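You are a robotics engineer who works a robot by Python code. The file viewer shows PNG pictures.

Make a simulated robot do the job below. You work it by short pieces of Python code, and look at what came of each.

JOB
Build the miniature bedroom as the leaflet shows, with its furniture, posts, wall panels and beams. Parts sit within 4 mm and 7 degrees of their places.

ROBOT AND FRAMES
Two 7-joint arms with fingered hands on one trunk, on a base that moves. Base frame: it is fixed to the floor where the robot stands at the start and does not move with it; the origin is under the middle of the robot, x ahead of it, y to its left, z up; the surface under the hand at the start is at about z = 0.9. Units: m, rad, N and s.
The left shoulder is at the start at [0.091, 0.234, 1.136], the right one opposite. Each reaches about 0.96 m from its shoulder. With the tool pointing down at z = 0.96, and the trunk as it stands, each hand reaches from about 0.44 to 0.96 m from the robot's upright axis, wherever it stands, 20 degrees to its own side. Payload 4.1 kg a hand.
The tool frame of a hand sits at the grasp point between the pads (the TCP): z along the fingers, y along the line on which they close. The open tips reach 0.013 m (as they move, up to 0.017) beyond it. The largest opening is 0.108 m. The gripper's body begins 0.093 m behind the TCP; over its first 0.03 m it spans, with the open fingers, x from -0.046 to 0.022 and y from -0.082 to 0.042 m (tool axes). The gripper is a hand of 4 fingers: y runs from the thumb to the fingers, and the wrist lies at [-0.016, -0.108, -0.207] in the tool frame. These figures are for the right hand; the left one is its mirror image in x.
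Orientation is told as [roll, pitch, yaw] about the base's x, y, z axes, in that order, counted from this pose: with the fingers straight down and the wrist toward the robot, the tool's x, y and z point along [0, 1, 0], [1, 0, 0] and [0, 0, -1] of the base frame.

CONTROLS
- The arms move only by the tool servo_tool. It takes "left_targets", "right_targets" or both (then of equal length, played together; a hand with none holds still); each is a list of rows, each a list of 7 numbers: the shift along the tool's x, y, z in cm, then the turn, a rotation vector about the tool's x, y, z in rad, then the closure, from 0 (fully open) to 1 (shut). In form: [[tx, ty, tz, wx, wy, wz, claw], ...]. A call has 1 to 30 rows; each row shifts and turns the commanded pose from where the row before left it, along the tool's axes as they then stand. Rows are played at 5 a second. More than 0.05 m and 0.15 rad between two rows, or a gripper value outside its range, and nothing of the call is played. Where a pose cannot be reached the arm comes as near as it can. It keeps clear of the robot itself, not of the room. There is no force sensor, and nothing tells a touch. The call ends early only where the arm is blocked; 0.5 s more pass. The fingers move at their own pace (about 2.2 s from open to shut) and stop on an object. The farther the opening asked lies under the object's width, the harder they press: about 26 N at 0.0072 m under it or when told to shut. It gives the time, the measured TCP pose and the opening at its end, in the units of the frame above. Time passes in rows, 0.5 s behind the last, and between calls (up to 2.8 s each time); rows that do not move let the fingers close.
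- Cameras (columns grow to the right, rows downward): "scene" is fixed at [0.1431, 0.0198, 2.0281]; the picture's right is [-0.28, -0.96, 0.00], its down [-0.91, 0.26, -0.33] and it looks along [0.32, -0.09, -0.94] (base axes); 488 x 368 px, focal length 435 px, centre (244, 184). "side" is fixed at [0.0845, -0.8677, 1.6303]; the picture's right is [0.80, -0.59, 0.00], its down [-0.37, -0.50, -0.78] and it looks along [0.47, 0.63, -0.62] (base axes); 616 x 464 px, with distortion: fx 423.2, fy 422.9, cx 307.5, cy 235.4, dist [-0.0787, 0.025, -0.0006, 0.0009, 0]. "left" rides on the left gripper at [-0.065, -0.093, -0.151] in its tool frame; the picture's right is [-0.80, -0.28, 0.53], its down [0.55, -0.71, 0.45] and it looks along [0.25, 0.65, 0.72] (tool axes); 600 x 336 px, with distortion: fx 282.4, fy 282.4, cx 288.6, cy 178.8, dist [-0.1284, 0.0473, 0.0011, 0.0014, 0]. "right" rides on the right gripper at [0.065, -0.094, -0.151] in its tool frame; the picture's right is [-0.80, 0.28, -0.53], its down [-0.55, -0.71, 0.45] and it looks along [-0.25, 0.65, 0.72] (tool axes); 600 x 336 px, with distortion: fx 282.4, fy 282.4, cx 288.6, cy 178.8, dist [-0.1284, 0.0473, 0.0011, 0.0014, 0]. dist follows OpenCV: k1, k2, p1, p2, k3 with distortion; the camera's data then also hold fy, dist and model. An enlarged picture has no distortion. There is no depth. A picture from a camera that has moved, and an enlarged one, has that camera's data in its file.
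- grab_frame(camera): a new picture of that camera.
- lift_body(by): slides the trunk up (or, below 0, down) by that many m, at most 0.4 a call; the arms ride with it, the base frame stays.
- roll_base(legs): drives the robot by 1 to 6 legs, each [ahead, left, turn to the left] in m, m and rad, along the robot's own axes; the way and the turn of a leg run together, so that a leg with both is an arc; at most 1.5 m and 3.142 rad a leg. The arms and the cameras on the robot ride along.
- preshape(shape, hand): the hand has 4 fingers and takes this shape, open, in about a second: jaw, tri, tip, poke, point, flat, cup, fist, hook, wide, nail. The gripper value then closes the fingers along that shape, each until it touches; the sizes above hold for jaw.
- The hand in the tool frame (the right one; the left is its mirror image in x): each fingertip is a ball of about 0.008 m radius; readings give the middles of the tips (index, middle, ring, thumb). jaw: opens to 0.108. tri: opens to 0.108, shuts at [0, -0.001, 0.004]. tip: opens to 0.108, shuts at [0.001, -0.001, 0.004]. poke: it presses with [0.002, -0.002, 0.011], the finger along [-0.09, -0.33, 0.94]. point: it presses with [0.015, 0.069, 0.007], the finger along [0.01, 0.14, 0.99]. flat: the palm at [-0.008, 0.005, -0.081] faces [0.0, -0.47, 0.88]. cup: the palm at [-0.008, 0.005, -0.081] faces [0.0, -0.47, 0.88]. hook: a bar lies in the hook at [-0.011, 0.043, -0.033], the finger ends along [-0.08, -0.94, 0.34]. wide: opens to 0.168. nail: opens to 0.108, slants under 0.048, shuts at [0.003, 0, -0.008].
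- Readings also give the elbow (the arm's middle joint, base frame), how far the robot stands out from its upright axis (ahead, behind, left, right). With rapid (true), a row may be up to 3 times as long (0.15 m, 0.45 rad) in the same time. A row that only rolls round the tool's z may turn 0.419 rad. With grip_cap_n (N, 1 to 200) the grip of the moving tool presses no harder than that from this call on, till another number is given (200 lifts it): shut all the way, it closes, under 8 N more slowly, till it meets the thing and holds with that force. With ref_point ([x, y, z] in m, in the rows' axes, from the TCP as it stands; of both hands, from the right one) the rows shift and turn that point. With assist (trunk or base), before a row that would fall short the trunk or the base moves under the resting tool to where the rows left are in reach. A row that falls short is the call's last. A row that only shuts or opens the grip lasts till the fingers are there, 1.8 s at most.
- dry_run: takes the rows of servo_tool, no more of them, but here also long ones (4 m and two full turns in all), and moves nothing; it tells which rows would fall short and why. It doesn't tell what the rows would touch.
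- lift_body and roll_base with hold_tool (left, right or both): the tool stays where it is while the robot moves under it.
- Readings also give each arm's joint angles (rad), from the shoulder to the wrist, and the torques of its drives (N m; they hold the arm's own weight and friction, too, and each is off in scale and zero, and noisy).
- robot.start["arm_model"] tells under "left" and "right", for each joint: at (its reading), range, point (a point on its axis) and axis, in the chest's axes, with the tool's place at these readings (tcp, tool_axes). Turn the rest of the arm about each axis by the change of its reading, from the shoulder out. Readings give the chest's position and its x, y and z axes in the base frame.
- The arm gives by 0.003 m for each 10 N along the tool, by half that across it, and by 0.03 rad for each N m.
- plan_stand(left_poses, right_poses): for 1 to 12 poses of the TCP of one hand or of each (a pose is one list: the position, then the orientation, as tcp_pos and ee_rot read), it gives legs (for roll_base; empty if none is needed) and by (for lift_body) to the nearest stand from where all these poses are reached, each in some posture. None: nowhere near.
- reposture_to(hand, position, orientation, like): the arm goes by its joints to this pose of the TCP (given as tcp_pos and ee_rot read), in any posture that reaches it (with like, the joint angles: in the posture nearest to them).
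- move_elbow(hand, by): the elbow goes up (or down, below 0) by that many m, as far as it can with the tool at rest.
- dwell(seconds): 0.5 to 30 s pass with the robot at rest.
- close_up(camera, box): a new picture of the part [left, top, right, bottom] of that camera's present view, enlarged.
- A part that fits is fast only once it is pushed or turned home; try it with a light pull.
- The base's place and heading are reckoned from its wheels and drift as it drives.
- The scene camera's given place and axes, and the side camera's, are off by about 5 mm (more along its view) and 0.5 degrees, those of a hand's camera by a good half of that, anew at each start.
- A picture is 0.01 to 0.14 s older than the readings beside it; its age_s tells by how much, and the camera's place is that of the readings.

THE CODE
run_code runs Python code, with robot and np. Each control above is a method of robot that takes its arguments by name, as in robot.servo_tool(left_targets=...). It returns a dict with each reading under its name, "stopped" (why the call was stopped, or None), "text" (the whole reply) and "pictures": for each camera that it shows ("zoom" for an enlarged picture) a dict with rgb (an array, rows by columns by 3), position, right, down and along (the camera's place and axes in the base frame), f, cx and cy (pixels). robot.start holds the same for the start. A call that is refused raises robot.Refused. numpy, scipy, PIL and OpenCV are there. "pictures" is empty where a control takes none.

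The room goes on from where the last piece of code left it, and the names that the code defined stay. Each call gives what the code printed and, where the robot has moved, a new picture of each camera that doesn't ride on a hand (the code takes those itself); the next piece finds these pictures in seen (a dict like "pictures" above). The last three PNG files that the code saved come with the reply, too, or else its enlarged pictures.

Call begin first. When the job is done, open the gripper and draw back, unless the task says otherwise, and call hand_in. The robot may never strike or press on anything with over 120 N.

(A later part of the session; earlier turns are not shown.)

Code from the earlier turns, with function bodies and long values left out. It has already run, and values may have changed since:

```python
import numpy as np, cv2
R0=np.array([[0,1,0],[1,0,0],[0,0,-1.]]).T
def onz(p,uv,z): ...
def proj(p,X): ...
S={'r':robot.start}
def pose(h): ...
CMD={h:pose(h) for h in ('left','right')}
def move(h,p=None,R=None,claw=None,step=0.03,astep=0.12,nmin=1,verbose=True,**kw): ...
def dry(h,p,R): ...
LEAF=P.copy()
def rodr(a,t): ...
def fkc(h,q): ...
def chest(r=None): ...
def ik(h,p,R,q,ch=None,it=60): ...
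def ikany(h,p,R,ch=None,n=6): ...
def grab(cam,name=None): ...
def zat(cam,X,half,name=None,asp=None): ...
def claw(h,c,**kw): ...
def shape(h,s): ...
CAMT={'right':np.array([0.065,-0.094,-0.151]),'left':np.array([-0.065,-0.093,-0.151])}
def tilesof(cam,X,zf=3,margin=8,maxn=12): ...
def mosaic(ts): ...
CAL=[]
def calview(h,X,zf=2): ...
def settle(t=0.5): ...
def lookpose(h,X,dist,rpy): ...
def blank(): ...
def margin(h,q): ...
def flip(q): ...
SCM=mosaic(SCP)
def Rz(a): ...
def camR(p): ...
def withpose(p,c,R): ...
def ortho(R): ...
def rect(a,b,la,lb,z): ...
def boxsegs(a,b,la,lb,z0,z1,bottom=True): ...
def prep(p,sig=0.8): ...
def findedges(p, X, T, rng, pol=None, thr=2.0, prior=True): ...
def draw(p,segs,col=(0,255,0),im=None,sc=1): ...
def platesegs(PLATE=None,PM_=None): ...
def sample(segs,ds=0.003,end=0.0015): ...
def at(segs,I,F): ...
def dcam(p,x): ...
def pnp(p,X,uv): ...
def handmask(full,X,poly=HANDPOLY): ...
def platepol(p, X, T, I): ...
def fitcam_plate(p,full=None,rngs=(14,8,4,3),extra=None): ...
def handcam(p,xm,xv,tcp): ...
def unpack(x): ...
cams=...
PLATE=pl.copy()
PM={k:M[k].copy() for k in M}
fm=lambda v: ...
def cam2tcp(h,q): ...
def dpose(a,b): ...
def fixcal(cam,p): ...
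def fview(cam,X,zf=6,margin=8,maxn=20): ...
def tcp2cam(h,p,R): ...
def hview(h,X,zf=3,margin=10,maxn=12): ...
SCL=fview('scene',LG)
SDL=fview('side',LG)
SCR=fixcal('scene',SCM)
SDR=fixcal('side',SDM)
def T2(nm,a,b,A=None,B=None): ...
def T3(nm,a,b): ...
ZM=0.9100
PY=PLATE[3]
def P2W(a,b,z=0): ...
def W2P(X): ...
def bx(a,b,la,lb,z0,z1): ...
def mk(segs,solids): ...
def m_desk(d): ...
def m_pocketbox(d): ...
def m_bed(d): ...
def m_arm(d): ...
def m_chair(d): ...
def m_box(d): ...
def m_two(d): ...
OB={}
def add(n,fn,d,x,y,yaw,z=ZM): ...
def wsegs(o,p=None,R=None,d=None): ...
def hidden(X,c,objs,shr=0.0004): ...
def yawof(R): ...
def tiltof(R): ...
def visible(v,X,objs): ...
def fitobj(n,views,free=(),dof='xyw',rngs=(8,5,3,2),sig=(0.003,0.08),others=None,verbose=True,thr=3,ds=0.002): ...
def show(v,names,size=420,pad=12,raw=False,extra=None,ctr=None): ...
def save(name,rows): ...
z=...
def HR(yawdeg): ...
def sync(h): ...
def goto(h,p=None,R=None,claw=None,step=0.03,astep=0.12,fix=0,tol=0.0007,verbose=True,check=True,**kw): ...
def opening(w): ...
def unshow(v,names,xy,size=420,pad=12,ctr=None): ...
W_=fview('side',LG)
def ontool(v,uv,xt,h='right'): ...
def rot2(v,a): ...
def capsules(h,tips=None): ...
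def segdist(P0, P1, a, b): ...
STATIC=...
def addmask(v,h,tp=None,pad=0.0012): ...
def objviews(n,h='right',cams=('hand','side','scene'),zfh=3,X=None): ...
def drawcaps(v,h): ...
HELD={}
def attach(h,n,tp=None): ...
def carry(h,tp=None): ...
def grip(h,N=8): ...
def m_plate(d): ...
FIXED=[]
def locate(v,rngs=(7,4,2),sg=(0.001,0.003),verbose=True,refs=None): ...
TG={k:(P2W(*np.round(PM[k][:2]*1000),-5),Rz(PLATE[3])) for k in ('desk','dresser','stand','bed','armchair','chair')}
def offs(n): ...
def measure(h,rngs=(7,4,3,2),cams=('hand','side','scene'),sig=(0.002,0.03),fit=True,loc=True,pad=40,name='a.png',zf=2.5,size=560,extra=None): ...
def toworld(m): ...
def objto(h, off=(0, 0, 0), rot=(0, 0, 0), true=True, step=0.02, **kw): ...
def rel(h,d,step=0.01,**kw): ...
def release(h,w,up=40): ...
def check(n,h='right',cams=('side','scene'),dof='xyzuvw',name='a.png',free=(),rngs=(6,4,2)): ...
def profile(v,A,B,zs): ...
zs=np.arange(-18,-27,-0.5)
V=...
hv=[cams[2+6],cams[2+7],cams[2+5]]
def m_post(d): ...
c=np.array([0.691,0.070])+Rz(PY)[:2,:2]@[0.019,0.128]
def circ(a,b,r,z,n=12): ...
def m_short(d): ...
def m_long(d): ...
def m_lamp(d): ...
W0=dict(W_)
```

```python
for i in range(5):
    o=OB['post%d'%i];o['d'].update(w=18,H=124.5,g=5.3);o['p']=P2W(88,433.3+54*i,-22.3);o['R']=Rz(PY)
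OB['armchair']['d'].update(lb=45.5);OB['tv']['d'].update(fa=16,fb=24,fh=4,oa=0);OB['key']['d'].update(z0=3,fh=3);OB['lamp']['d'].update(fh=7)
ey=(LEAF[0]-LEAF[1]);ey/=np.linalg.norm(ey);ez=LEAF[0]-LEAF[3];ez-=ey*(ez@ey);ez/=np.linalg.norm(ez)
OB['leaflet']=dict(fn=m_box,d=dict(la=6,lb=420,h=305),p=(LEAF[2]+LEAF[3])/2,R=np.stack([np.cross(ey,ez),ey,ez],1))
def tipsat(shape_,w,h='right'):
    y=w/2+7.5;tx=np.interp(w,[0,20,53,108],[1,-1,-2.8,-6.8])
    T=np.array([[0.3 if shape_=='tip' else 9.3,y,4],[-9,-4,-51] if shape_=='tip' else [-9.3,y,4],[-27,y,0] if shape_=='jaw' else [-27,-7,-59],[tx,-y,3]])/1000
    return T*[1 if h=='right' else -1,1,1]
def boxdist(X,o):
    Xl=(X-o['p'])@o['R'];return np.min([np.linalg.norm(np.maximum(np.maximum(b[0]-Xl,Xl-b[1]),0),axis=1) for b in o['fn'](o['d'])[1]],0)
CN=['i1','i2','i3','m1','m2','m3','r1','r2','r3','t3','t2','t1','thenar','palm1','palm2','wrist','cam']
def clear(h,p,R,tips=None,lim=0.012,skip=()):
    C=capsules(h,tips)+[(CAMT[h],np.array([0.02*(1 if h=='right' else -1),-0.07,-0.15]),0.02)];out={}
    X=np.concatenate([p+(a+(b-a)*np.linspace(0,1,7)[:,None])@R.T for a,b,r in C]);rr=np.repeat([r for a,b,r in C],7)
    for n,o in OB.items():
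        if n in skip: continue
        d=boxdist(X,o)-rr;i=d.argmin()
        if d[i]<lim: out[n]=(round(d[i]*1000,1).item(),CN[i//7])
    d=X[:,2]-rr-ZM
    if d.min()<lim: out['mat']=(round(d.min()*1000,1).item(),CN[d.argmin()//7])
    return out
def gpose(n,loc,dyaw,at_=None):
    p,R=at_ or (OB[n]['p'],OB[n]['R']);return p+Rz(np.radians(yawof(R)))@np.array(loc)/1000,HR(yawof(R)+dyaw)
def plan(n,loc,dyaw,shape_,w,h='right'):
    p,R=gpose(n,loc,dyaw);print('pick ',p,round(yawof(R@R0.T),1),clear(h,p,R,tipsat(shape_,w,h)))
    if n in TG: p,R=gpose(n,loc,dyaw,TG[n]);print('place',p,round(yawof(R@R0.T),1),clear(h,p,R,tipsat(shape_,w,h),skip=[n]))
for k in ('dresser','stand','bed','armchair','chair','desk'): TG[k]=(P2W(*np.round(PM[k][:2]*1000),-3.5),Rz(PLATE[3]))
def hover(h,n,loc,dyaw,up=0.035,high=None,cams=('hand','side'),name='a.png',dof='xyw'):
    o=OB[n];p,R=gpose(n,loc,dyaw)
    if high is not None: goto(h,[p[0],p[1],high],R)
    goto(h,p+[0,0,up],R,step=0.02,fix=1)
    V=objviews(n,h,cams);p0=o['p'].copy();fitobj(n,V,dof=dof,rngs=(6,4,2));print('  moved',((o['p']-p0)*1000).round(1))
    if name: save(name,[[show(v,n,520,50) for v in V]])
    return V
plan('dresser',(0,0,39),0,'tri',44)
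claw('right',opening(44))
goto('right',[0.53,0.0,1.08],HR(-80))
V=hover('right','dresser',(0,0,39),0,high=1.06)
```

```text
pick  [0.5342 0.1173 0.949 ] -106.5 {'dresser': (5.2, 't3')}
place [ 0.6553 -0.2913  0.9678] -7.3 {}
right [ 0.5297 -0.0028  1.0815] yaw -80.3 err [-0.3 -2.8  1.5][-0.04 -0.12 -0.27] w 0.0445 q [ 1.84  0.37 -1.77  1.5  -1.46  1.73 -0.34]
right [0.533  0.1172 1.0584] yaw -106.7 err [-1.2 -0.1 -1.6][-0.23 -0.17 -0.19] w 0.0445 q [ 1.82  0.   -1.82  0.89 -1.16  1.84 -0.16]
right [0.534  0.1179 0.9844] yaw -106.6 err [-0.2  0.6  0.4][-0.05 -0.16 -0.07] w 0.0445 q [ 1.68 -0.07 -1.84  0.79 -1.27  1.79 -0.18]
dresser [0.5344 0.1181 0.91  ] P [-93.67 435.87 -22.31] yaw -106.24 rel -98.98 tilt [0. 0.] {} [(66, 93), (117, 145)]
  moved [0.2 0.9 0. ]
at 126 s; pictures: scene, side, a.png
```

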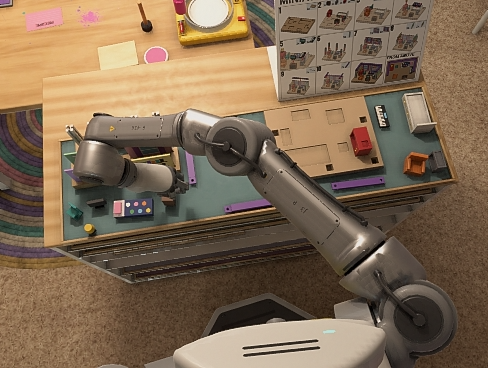

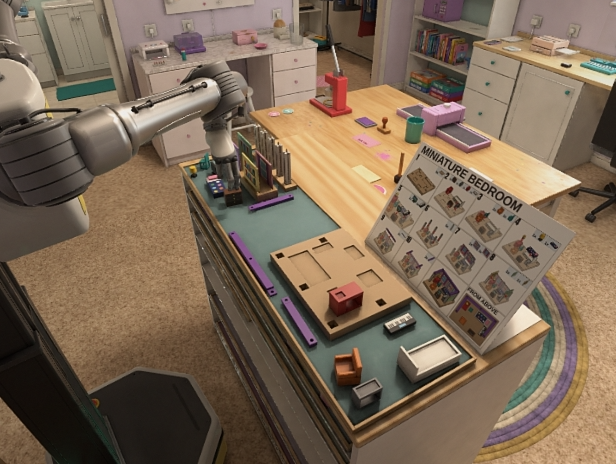

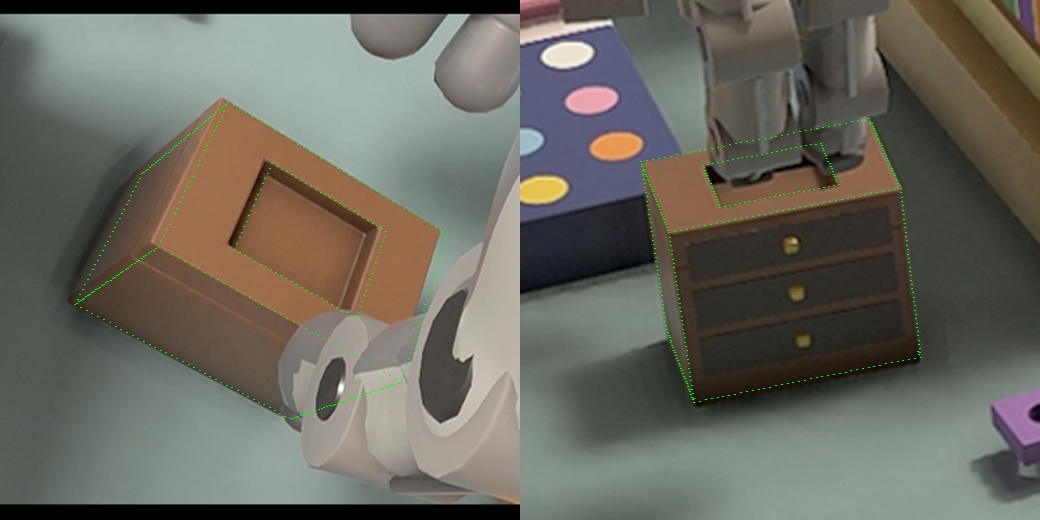

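```python
def take(h,n,loc,dyaw,N=8,lift=20):
    p,R=gpose(n,loc,dyaw);goto(h,p,R,step=0.01,fix=2);grip(h,N);attach(h,n)
    if lift: rel(h,(0,0,lift),step=0.007);carry(h);print('lifted w',S['r'][h+'_gripper_width'])
take('right','dresser',(0,0.5,39),0)
V=objviews('dresser',cams=('hand','side'));fitobj('dresser',V,dof='xyzuvw',rngs=(8,5,3,2),sig=(0.002,0.03));attach('right','dresser')
save('b.png',[[show(v,'dresser',500,40) for v in V]])
rel('right',(0,0,40),step=0.02)
goto('right',[0.56,-0.02,1.05],HR(-80))
objto('right',(0,0,60),true=False,step=0.03)
objto('right',(0,0,12),true=False)
V=measure('right')
```

```text
right [0.5361 0.1174 0.9493] yaw -106.1 err [ 1.2 -0.6  0.3][-0.13 -0.02  0.13] w 0.0445 q [ 1.6  -0.11 -1.83  0.71 -1.35  1.78 -0.21]
grip w 0.0246 [[9.6, 17.4, 5.0], [-8.9, 17.4, 3.9], [-27.1, -4.3, -71.7], [-1.9, -23.8, 3.2]]
lifted w 0.0239
dresser [0.5342 0.12   0.9285] P [-94.12 437.7   -3.81] yaw -103.06 rel -95.79 tilt [1.21 1.19] {} [(79, 94), (75, 96)]
right [ 0.5598 -0.021   1.0487] yaw -79.8 err [-0.2 -1.  -1.3][-0.18  0.03  0.19] w 0.0232 q [ 1.78  0.37 -1.81  1.43 -1.52  1.68 -0.42]
right [ 0.6585 -0.2891  1.0305] yaw -10.4 err [-0.1  1.   1.5][-0.24 -0.18 -0.12] w 0.0236 q [ 1.73  1.13 -2.04  1.71 -2.04  0.72 -1.7 ]
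right [ 0.6612 -0.2918  0.9804] yaw -10.5 err [ 2.6 -1.7 -0.6][-0.24 -0.18 -0.18] w 0.024 q [ 1.62  1.08 -2.02  1.67 -2.16  0.7  -1.61]
  cam [ 0.4  0.2 -0.1][-0.1   0.11 -0.02] 113 113
dresser [ 0.6553 -0.2916  0.9411] P [78.08 44.78  8.82] yaw -6.23 rel 1.04 tilt [ 2.89 -0.69] {} [(106, 139), (120, 148)]
  in-hand change [ 0.8 -1.9 -0.8][ 3.13  0.72 -1.15]
  OFFSET mm [ 0.08 -0.22 12.32] deg [0.72 2.89 1.02]
at 139 s; pictures: scene, side, b.png, a.png
```

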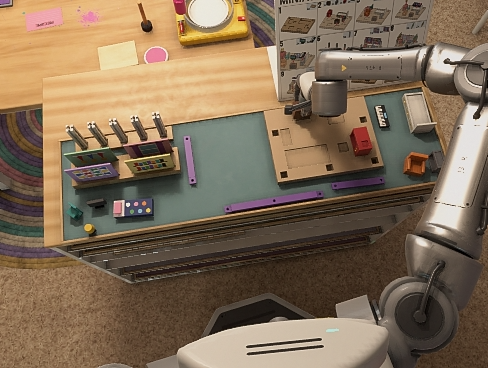

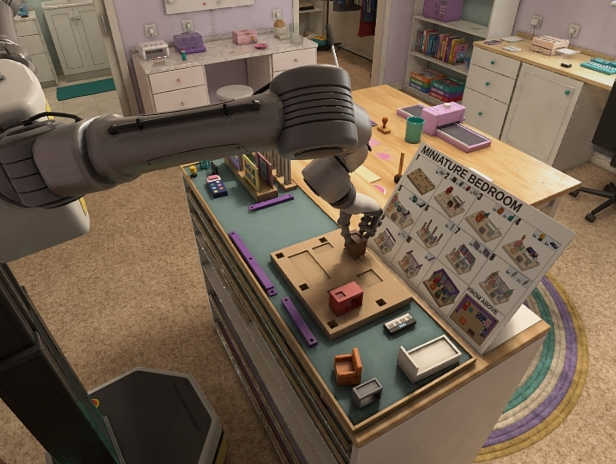

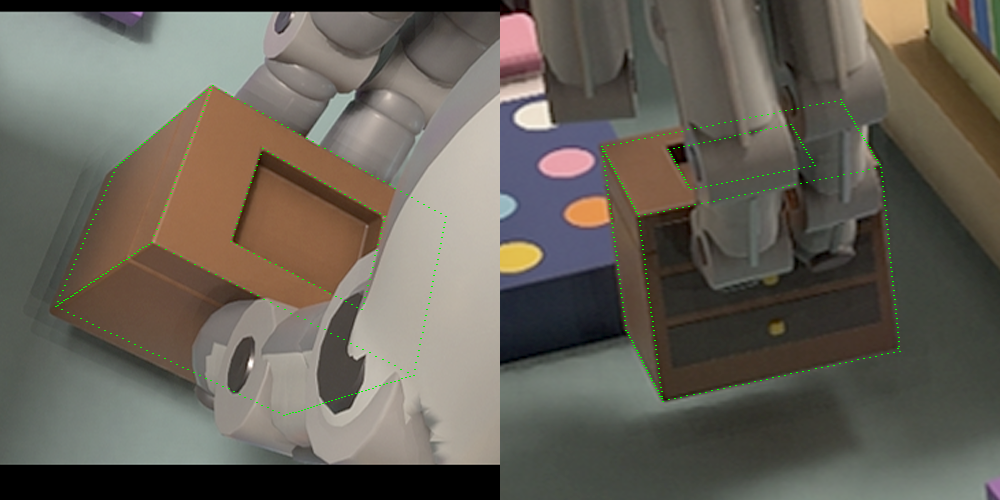

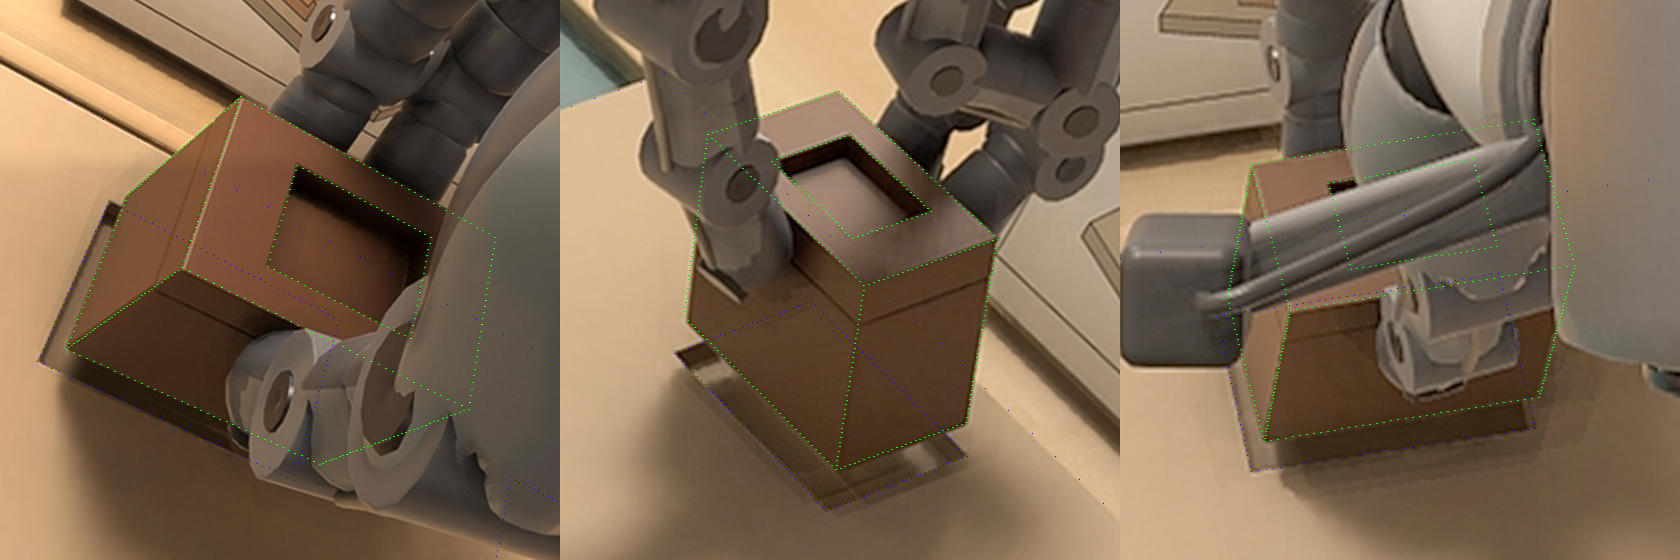

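```python
def align(h,z,tol=0.7,atol=1.0,n=4,off=(0,0),**kw):
    for i in range(n):
        objto(h,(off[0],off[1],z),step=0.004);V=measure(h,**kw);e,a=offs(HELD[h][0])
        if np.abs(e[:2]-off).max()<tol and np.abs(a).max()<atol: break
    return V
def insert(h,zh=6,zd=0.5,zin=1.8,tries=3,**kw):
    n=HELD[h][0]
    for k in range(tries):
        align(h,zh,**kw);objto(h,(0,0,zd),step=0.002);V=measure(h,**{a:b for a,b in kw.items() if a not in('tol','atol')});e,a=offs(n)
        if e[2]<zin and np.abs(a[:2]).max()<2: print('IN');return True
        print('not in');rel(h,(0,0,4),step=0.002);measure(h,**{a:b for a,b in kw.items() if a not in('tol','atol')})
    return False
insert('right')
```

```text
cam [-0.3  0.1 -0.2][-0.13 -0.11 -0.04] 97 106
dresser [ 0.655  -0.2914  0.9352] P [77.77 44.86  2.89] yaw -7.35 rel -0.09 tilt [-0.2  -0.27] {} [(102, 136), (116, 146)]
  in-hand change [-0.   0.   0.1][0.03 0.06 0.04]
  OFFSET mm [-0.23 -0.14  6.39] deg [ 0.27 -0.2  -0.09]
  cam [-0.5  0.3  0.5][-0.06 -0.02 -0.01] 93 101
dresser [ 0.6546 -0.292   0.93  ] P [77.45 44.25 -2.27] yaw -7.89 rel -0.63 tilt [0.03 0.19] {} [(93, 109), (97, 105)]
  in-hand change [ 0.1  0.  -0.3][0.04 0.09 0.56]
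  OFFSET mm [-0.55 -0.75  1.23] deg [-0.19  0.03 -0.63]
IN
at 141 s; pictures: scene, side, a.png
```

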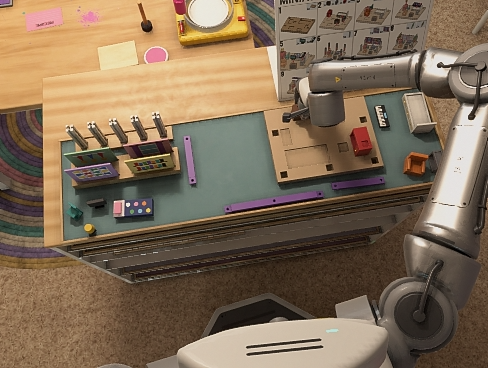

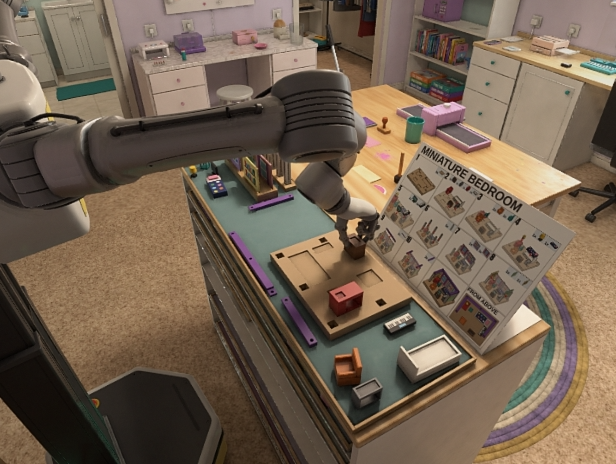

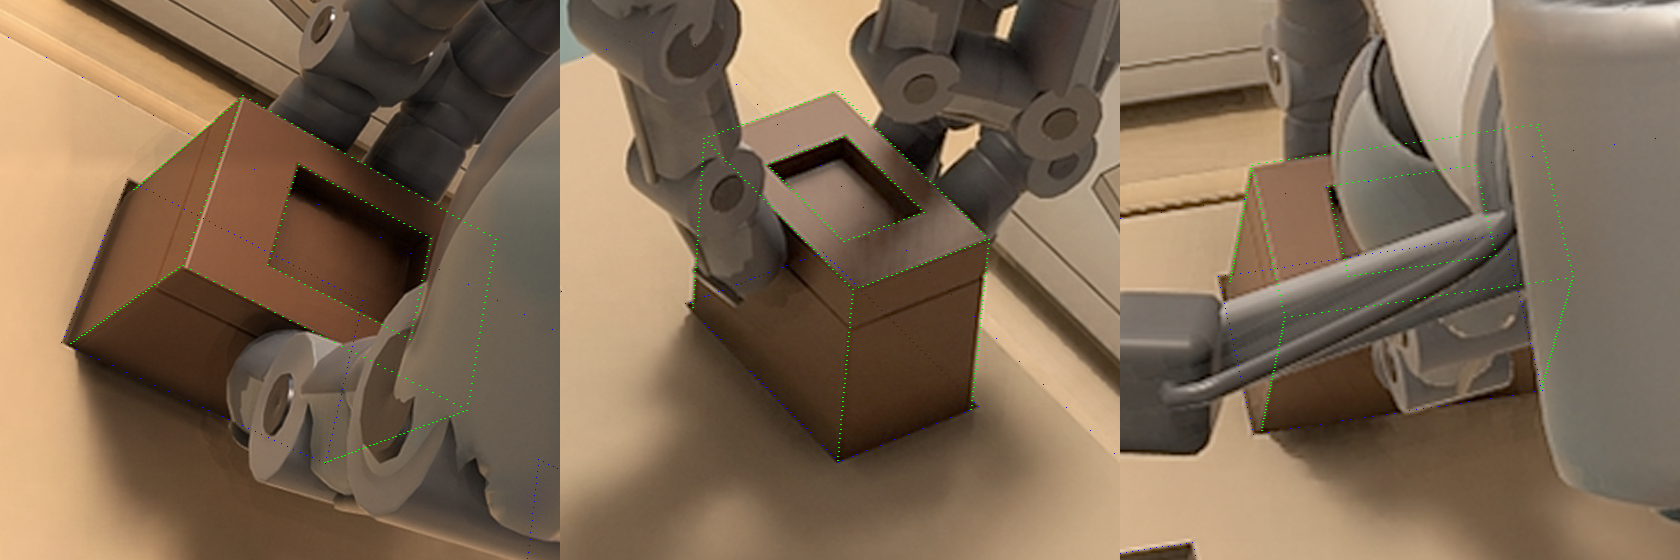

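```python
rel('right',(0,0,-1.8),step=0.001)
release('right',46,60)
plan('stand',(0,0,34),0,'tri',64);plan('stand',(0,0,38),-90,'tri',36)
goto('right',[0.50,-0.55,1.06],HR(-20))
V=check('dresser',name='b.png');FIXED.append('dresser')
p,R=gpose('stand',(0,0,34),0);print(dry('right',p,R)['text'])
```

```text
open 0.0458
pick  [ 0.4169 -0.5992  0.944 ] -9.3 {'stand': (5.2, 't3')}
place [ 0.6025 -0.2312  0.9628] -7.3 {'dresser': (9.3, 'm2')}
pick  [ 0.4169 -0.5992  0.948 ] -99.3 {'stand': (4.1, 't3'), 'armchair': (-4.7, 't3')}
place [ 0.6025 -0.2312  0.9668] -97.3 {}
right [ 0.4977 -0.5499  1.0616] yaw -20.1 err [-2.3  0.1  1.6][ 0.06 -0.33 -0.05] w 0.0458 q [ 1.76  1.88 -2.18  1.88 -1.97  0.6  -2.2 ]
dresser [ 0.6544 -0.2916  0.9289] P [77.16 44.64 -3.43] yaw -7.3 rel -0.03 tilt [0.16 0.17] {} [(0, 0), (164, 176)]
  OFFSET mm [-0.84 -0.36  0.07] deg [-0.17  0.16 -0.03]
every row is in reach
right fingertips at the last pose, as now bent (base frame): [[0.447, -0.594, 0.94], [0.446, -0.612, 0.94], [0.404, -0.623, 1.004], [0.385, -0.596, 0.941]]
at 149 s; pictures: scene, side, b.png
```

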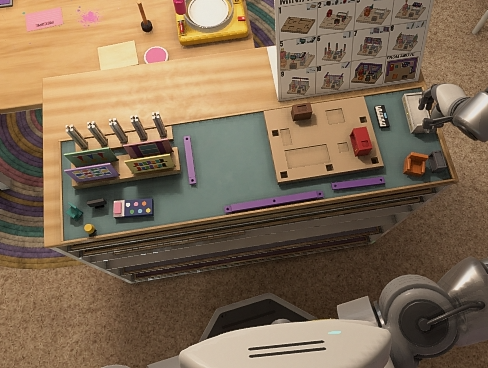

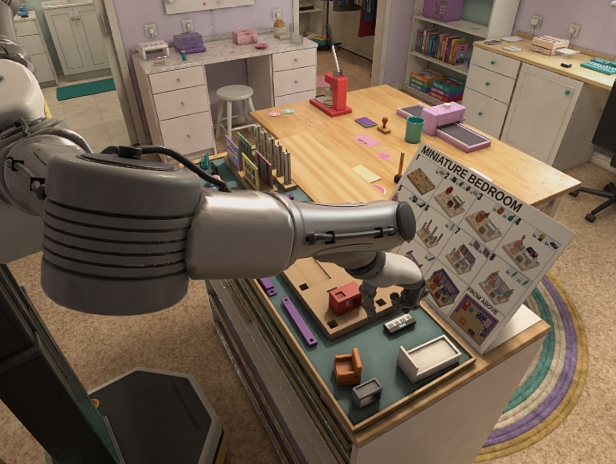

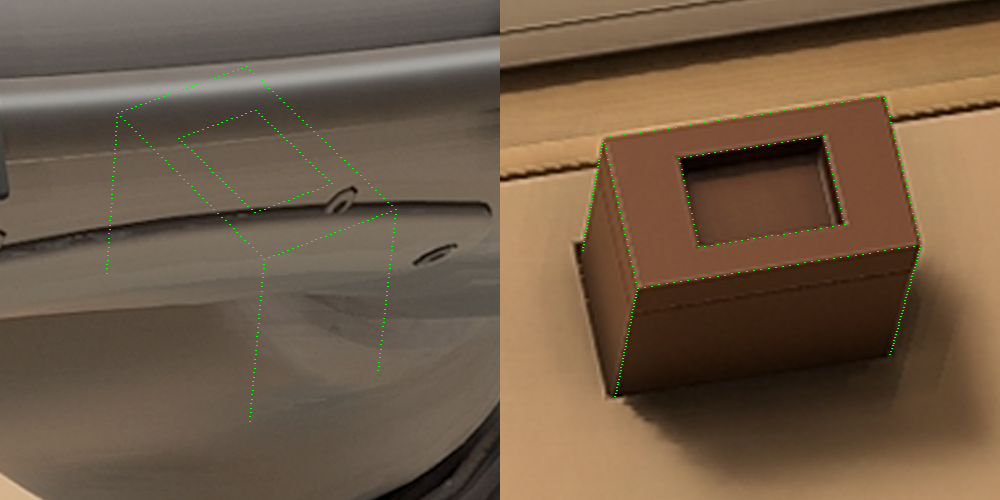

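```python
def b2w(X): return np.array(X,float)
def armcaps(h,tp=None):
    p,R=tp or pose(h);c,C=chest();_,_,pts,_=fkc(h,np.array(S['r'][h+'_joint angles']));pts=c+pts@C.T
    sx=1 if h=='right' else -1
    return [(pts[1],pts[3],0.06),(pts[3],pts[4],0.075),(pts[4],pts[5],0.05),(p+R@(CAMT[h]*1.05),p+R@np.array([0.01*sx,-0.06,-0.15]),0.017)]
def addmask(v,h,tp=None,pad=0.0012):
    p,R=tp or pose(h);C=capsules(h);own=v.get('cam')==h
    if own: C=C[:11]
    C=[(p+R@a,p+R@b,r) for a,b,r in C];c=v['position']
    if not own: C+=armcaps(h,(p,R))
    poly=STATIC if h=='right' else np.c_[577-STATIC[:,0],STATIC[:,1]]
    def mask(X):
        ok=np.ones(len(X),bool)
        for a,b,r in C: ok&=segdist(X,c,a,b)>r+pad
        if own: ok&=handmask(v['full'],X,poly)
        return ok
    v['mask']=mask;return v
claw('right',opening(64))
V=hover('right','stand',(0,0,34),0,high=1.04,cams=('hand','side','scene'))
```

```text
right [ 0.4177 -0.5998  1.0393] yaw -9.3 err [ 0.8 -0.6 -0.7][-0.09 -0.22 -0.01] w 0.0636 q [ 1.54  2.09 -2.19  1.83 -1.47  0.3  -3.02]
right [ 0.4156 -0.599   0.9787] yaw -9.5 err [-1.3  0.2 -0.3][ 0.02 -0.24 -0.12] w 0.0636 q [ 1.44  1.95 -2.26  1.78 -1.64  0.11 -2.79]
stand [ 0.4166 -0.5999  0.91  ] P [-119.7  -291.33  -22.31] yaw -9.41 rel -2.15 tilt [0. 0.] {} [(175, 196), (29, 99), (81, 202)]
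  moved [-0.3 -0.7  0. ]
at 154 s; pictures: scene, side, a.png
```

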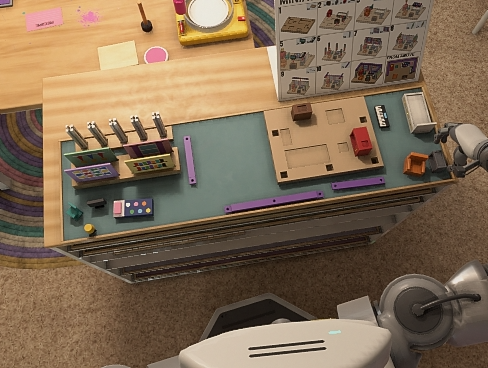

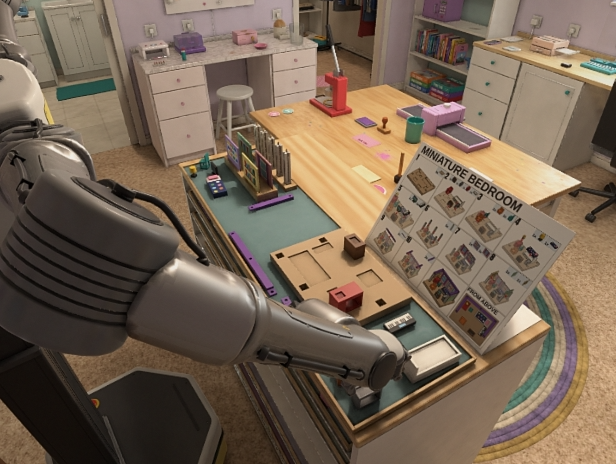

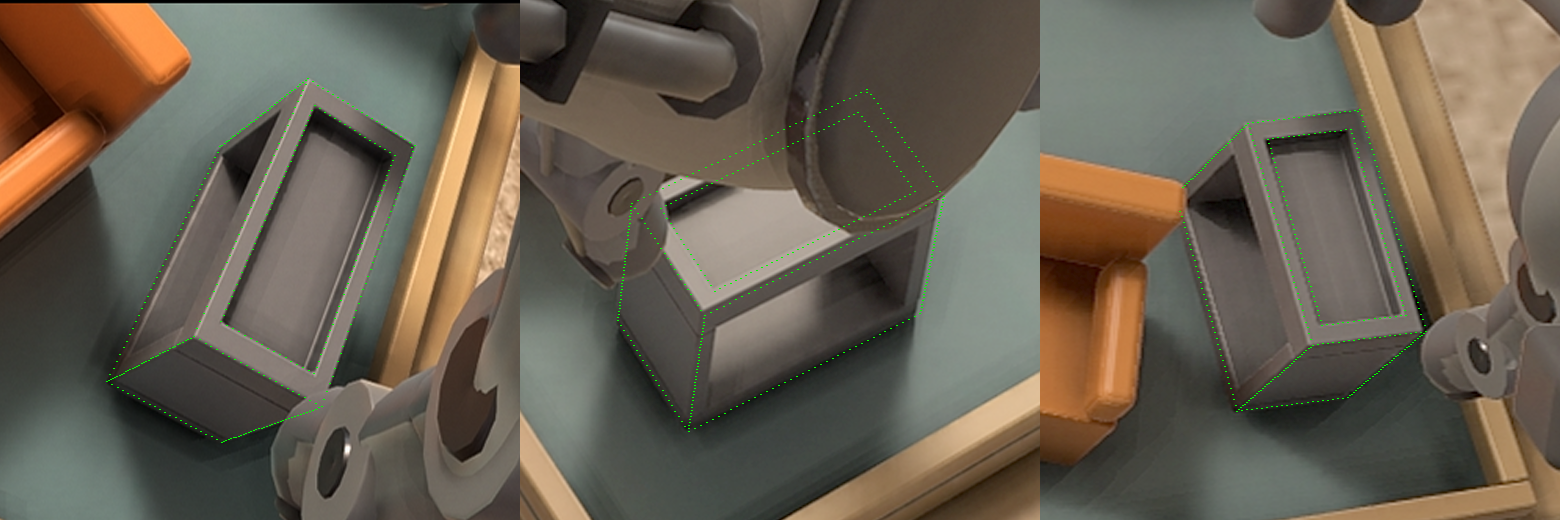

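```python
take('right','stand',(0,0,34),0)
print(S['r']['right_joint angles'])
rel('right',(0,0,20),step=0.01);carry('right')
V=objviews('stand',cams=('hand','scene'));fitobj('stand',V,dof='xyzuvw',rngs=(8,5,3,2),sig=(0.002,0.03));attach('right','stand')
save('b.png',[[show(v,'stand',500,40) for v in V]])
rel('right',(10,0,20),step=0.01)
goto('right',[0.48,-0.55,1.05],HR(-15))
objto('right',(0,0,75),true=False,step=0.03)
objto('right',(0,0,12),true=False)
V=measure('right')
```

```text
right [ 0.4169 -0.6001  0.9439] yaw -9.2 err [ 0.3 -0.2 -0.1][ 0.15 -0.14  0.19] w 0.0636 q [ 1.24  1.86 -2.07  1.77 -2.17  0.11 -2.21]
grip w 0.0448 [[10.4, 28.9, 3.8], [-8.1, 30.4, 5.4], [-27.6, -4.7, -70.9], [-3.0, -31.0, 2.7]]
lifted w 0.0448
[1.312, 1.909, -2.142, 1.768, -1.833, 0.099, -2.574]
stand [ 0.4152 -0.6007  0.9522] P [-121.07 -292.28   19.92] yaw -8.63 rel -1.36 tilt [0.81 1.8 ] {} [(117, 150), (77, 156)]
right [ 0.4809 -0.5488  1.0488] yaw -15.1 err [ 0.9  1.2 -1.2][-0.07 -0.04 -0.13] w 0.0448 q [ 1.43  1.92 -1.9   1.89 -1.92  0.51 -2.33]
right [ 0.6025 -0.2357  1.0373] yaw -7.9 err [-0.3 -2.9  1.3][-0.05 -0.45 -0.02] w 0.0445 q [ 1.55  1.18 -1.72  1.98 -2.26  0.99 -1.56]
right [ 0.6032 -0.2304  0.974 ] yaw -7.8 err [0.4 2.4 1. ][-0.09 -0.27  0.04] w 0.0445 q [ 1.43  1.1  -1.73  1.92 -2.39  0.98 -1.48]
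  cam [ 0.2  0.6 -0.6][-0.07  0.13 -0.01] 82 87
stand [ 0.603  -0.2287  0.9396] P [ 18.23 100.54   7.3 ] yaw -7.74 rel -0.47 tilt [-0.33 -0.25] {} [(119, 158), (49, 93)]
  in-hand change [ 0.4 -0.5  1.2][-0.16  0.21  0.48]
  OFFSET mm [ 0.23  2.54 10.8 ] deg [ 0.25 -0.33 -0.47]
at 167 s; pictures: scene, side, b.png, a.png
```

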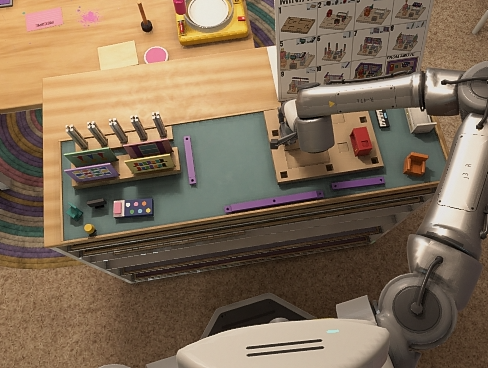

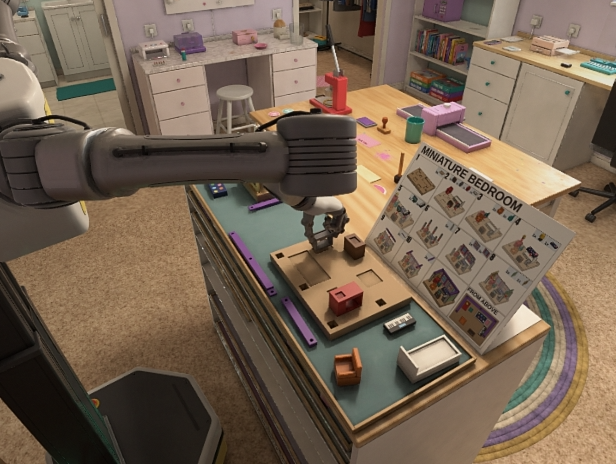

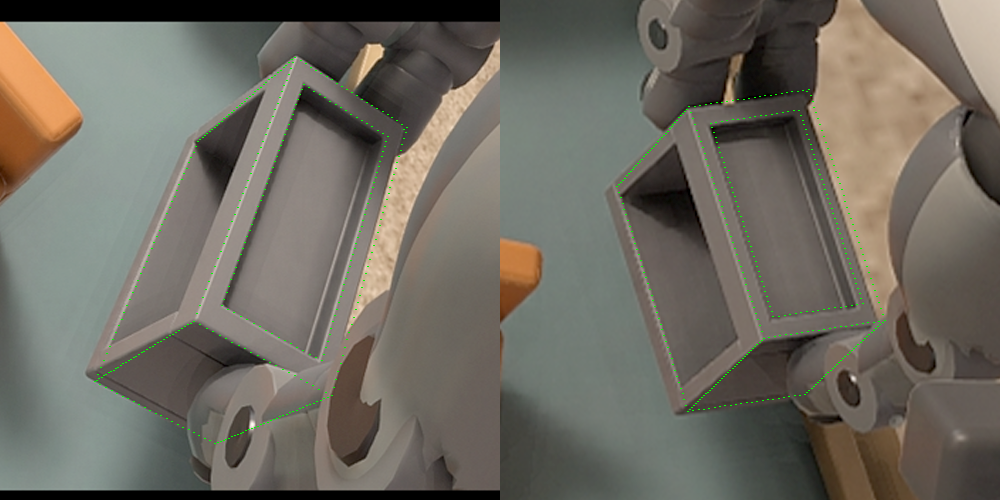

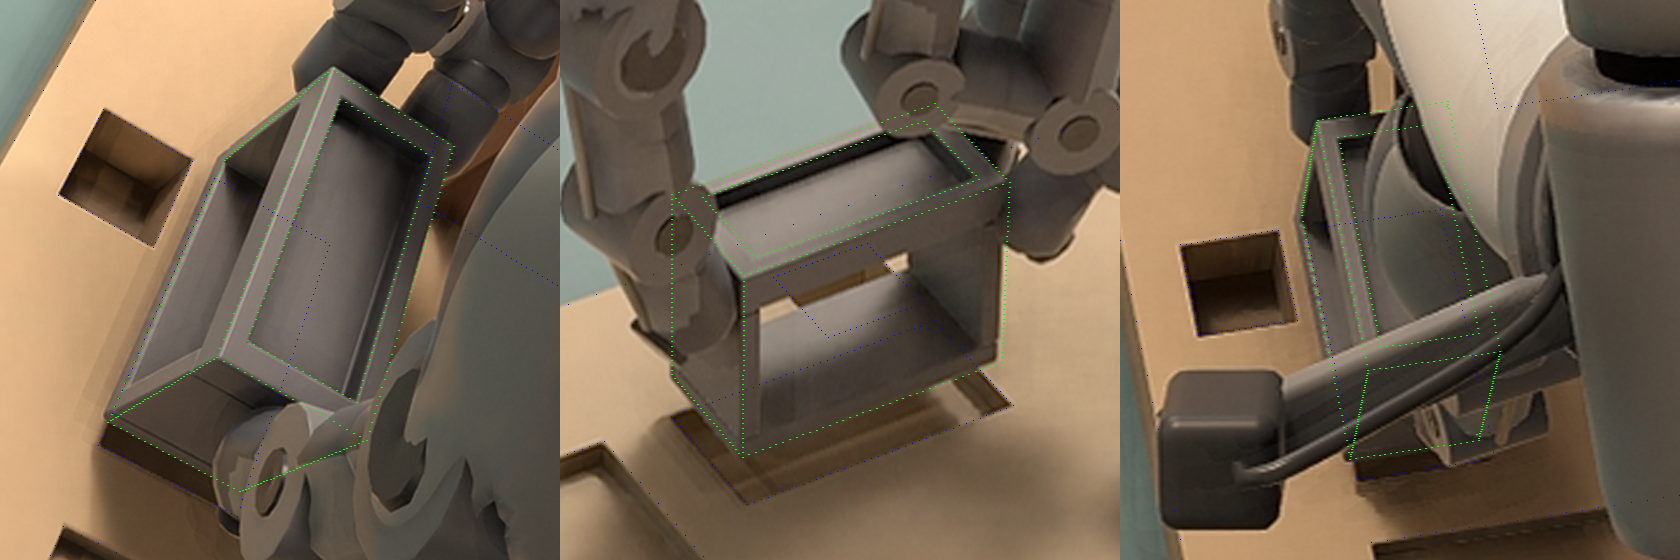

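```python
insert('right')
```

```text
cam [0.3 0.2 0.2][-0.11  0.16 -0.04] 95 105
stand [ 0.6019 -0.2315  0.9343] P [17.5  97.61  2.02] yaw -7.27 rel 0.0 tilt [-0.03  0.09] {} [(122, 163), (66, 99)]
  in-hand change [0.  0.2 0.3][-0.12  0.17 -0.03]
  OFFSET mm [-0.5  -0.39  5.52] deg [-0.09 -0.03  0.  ]
  cam [0.7 0.6 0.5][-0.12  0.16 -0.03] 100 106
stand [ 0.6029 -0.2305  0.9297] P [18.29 98.71 -2.57] yaw -7.29 rel -0.02 tilt [-0.07 -0.54] {} [(131, 142), (53, 56)]
  in-hand change [ 0.7 -0.3 -0.5][-0.25  0.63 -0.06]
  OFFSET mm [0.29 0.71 0.93] deg [ 0.54 -0.07 -0.02]
IN
at 169 s; pictures: scene, side, a.png
```

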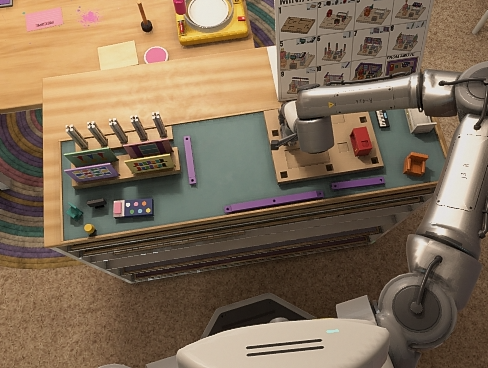

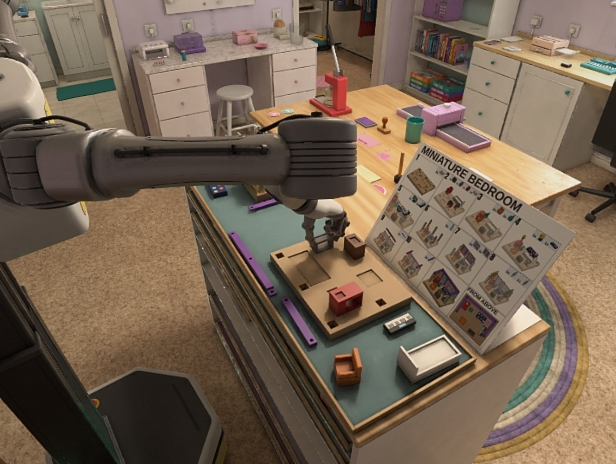

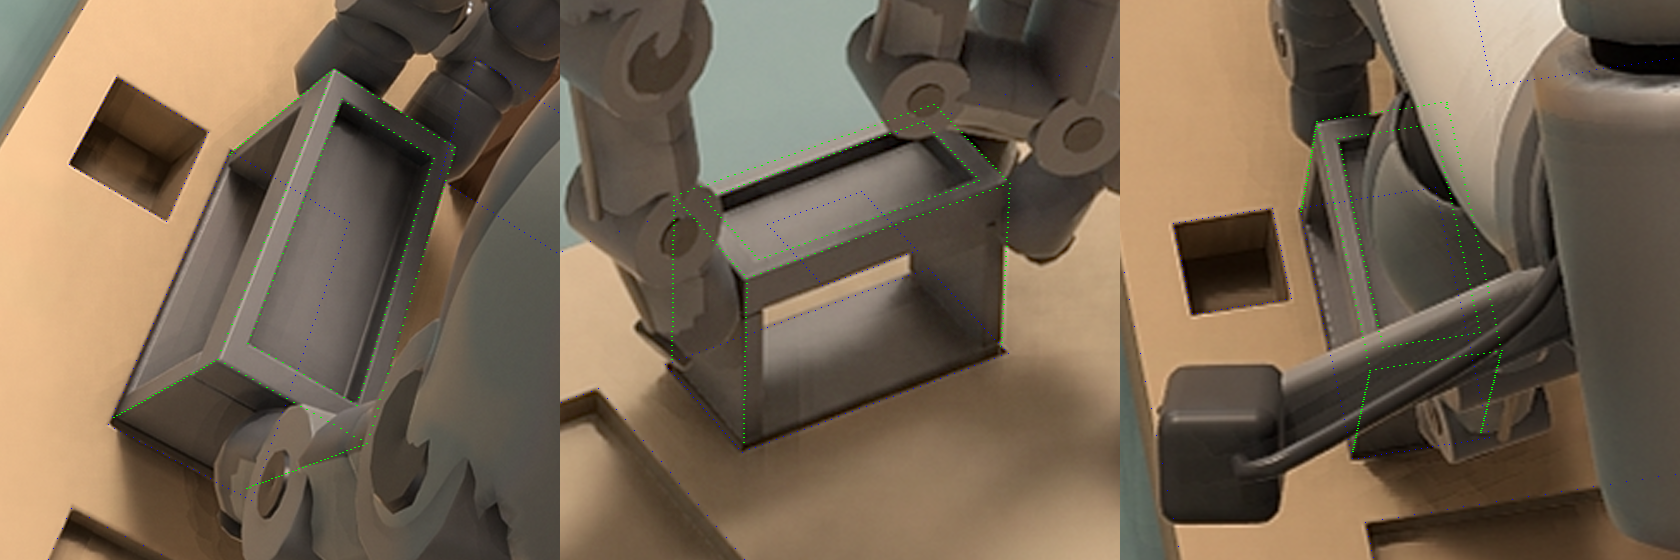

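```python
rel('right',(0,0,-1.5),step=0.001)
release('right',62,70)
plan('bed',(0,10,20),-180,'tri',68)
goto('right',[0.57,-0.58,1.06],HR(-100))
V=check('stand',name='b.png');FIXED.append('stand')
claw('right',opening(68))
V=hover('right','bed',(0,10,20),-180,up=0.045,cams=('hand','side','scene'))
```

```text
open 0.0621
pick  [ 0.5626 -0.611   0.93  ] -100.6 {'bed': (5.2, 't3'), 'mat': (7.5, 'i3')}
place [ 0.5325 -0.2585  0.9488] 172.7 {'stand': (9.8, 't2'), 'plate': (4.0, 'i3')}
right [ 0.5715 -0.579   1.0605] yaw -99.9 err [1.5 1.  0.5][0.24 0.02 0.08] w 0.0621 q [ 1.45  1.42 -1.74  1.44 -1.87  1.5  -1.04]
stand [ 0.6027 -0.2307  0.929 ] P [18.17 98.48 -3.28] yaw -7.09 rel 0.18 tilt [0.22 0.26] {} [(15, 18), (163, 172)]
  OFFSET mm [0.17 0.48 0.22] deg [-0.26  0.22  0.18]
right [ 0.5636 -0.6122  0.9749] yaw -100.3 err [ 1.  -1.2 -0.1][-0.05 -0.28  0.29] w 0.0681 q [ 1.33  1.37 -1.81  1.33 -1.88  1.31 -1.01]
bed [ 0.5727 -0.6127  0.91  ] P [  36.67 -284.22  -22.31] yaw 79.65 rel 86.92 tilt [0. 0.] {} [(93, 148), (116, 195), (235, 291)]
  moved [0.2 0.2 0. ]
at 180 s; pictures: scene, side, b.png, a.png
```

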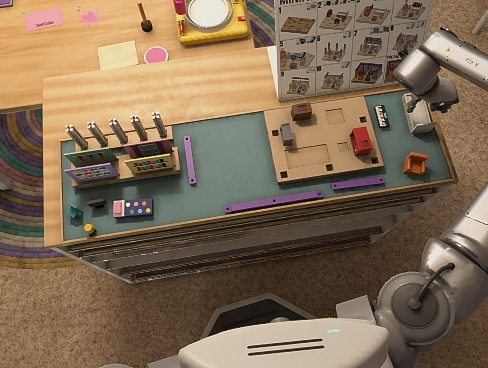

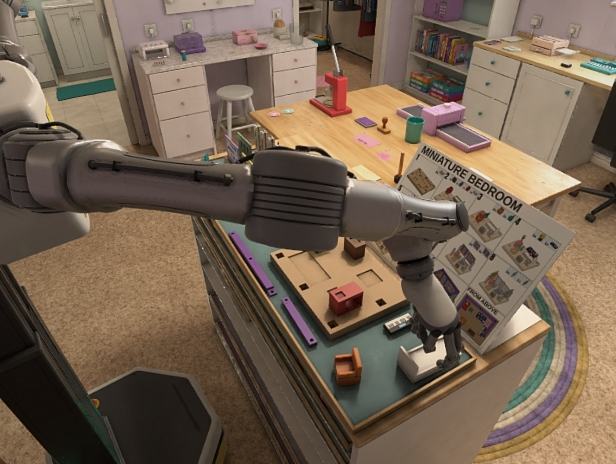

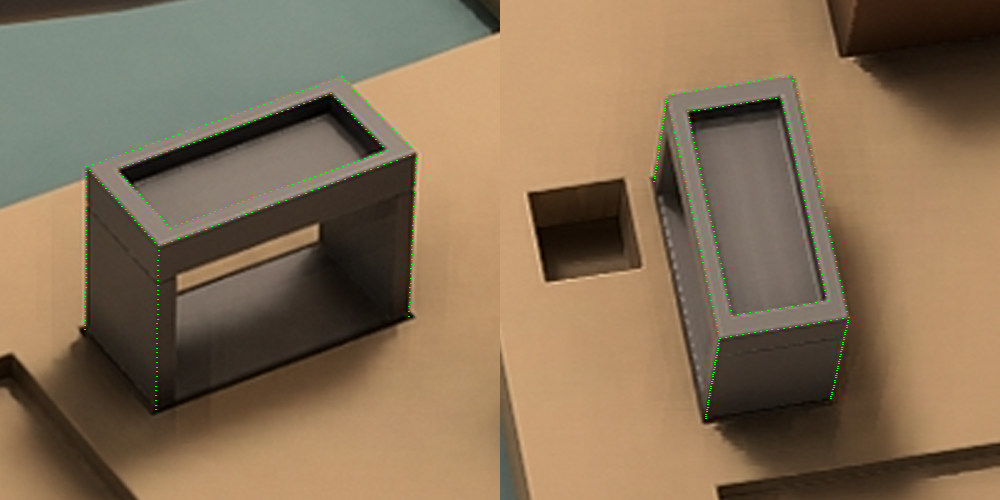

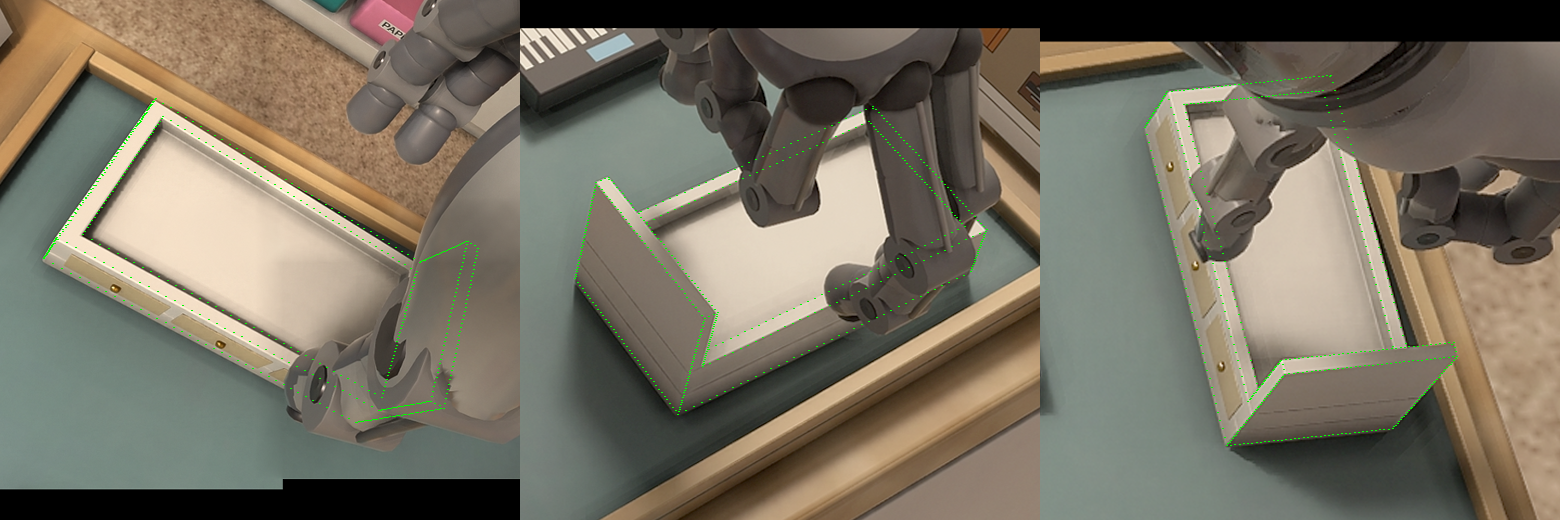

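```python
X=T3('rim outer NR',(1029,676),(917,1211));print(W2P(X))
z=X[2]
for uv in ((921,1189),(1513,846),(1527,859),(1204,537),(917,1211),(690,880)): print(W2P(onz(SDR,uv,z)).round(1))
print(W2P(wsegs(OB['bed'])[:3].reshape(-1,3)).round(1))
```

```text
Traceback (most recent call last):
  File "code49", line 2, in <module>
    X=T3('rim outer NR',(1029,676),(917,1211));print(W2P(X))
  File "code28", line 13, in T3
    def T3(nm,a,b): return T2(nm,np.array(a)+o,b,SCR,SDR)
                                 ~~~~~~~~~~~^~
TypeError: unsupported operand type(s) for +: 'int' and 'dict'
at 180 s; pictures: none, as the robot has not moved
```

```python
def T3(nm,a,b): return T2(nm,np.array(a)+[300,0],b,SCR,SDR)
X=T3('rim outer NR',(1029,676),(917,1211));print(W2P(X))
z=X[2]
for uv in ((921,1189),(1513,846),(1527,859),(1204,537),(917,1211),(690,880)): print(W2P(onz(SDR,uv,z)).round(1))
print(W2P(wsegs(OB['bed'])[:3].reshape(-1,3)).round(1))
```

```text
rim outer NR [ 0.3574 -0.6334  0.9116] [1.99, 1.99]
[-174.2687 -332.0171  -20.7343]
[-166.6 -326.2  -20.7]
[ 120.9 -325.8  -20.7]
[ 121.2 -332.9  -20.7]
[ 123.2 -134.   -20.7]
[-172.2 -331.9  -20.7]
[-176.1 -177.9  -20.7]
[[ -14.9 -254.6   -0.2]
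 [  95.9 -260.5   -0.2]
 [  95.9 -260.5   -0.2]
 [  93.1 -314.1   -0.2]
 [  93.1 -314.1   -0.2]
 [ -17.8 -308.2   -0.2]]
at 180 s; pictures: none, as the robot has not moved
```

```python
claw('right',opening(64))
take('right','bed',(0,10,20.5),-180,N=10)
rel('right',(0,0,20),step=0.01);carry('right')
V=objviews('bed',cams=('hand','side'));fitobj('bed',V,dof='xyzuvw',rngs=(8,5,3,2),sig=(0.002,0.03));attach('right','bed')
save('b.png',[[show(v,'bed',600,40) for v in V]])
goto('right',[0.55,-0.60,1.04])
goto('right',[0.53,-0.42,1.04],HR(-145))
objto('right',(0,0,80),true=False,step=0.03)
objto('right',(0,0,14),true=False)
V=measure('right')
```

```text
right [ 0.5631 -0.6113  0.93  ] yaw -100.4 err [ 0.3 -0.4 -0.5][ 0.2  -0.15 -0.09] w 0.0633 q [ 1.25  1.3  -1.81  1.27 -1.9   1.25 -0.99]
grip w 0.0484 [[10.8, 32.7, 5.2], [-8.9, 32.3, 4.0], [-28.0, -4.6, -70.5], [-2.8, -34.5, 3.2]]
lifted w 0.0484
bed [ 0.5723 -0.6122  0.9501] P [  36.23 -283.84   17.81] yaw 80.22 rel 87.49 tilt [1.32 0.04] {} [(143, 187), (105, 145)]
right [ 0.5498 -0.6001  1.0408] yaw -100.3 err [-0.2 -0.1  0.8][ 0.05 -0.36  0.08] w 0.0478 q [ 1.42  1.47 -1.77  1.47 -1.89  1.44 -1.03]
right [ 0.5304 -0.4214  1.036 ] yaw -145.3 err [ 0.4 -1.4 -4. ][-0.37  0.23 -0.3 ] w 0.0478 q [ 1.41  1.19 -1.69  1.44 -1.45  1.8  -0.12]
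right [ 0.5309 -0.2581  1.0334] yaw 171.9 err [-0.6  1.9  3.4][-0.26  0.27 -0.25] w 0.0478 q [ 1.35  0.99 -1.6   1.39 -1.05  1.68  0.74]
right [ 0.5326 -0.2612  0.9638] yaw 172.0 err [ 1.1 -1.2 -0.2][-0.06  0.01 -0.14] w 0.0478 q [ 1.26  0.93 -1.62  1.3  -1.1   1.61  0.67]
  cam [-1.9 -0.1 -0.9][-0.   -0.21  0.05] 166 195
bed [ 0.5316 -0.2704  0.9437] P [-47.34  50.07  11.35] yaw -7.38 rel -0.12 tilt [-0.55  0.35] {} [(113, 182), (124, 227)]
  in-hand change [ 0.8  0.1 -0.9][0.41 0.31 0.05]
  OFFSET mm [ 0.66 -1.93 14.85] deg [-0.35 -0.55 -0.12]
at 195 s; pictures: scene, side, b.png, a.png
```

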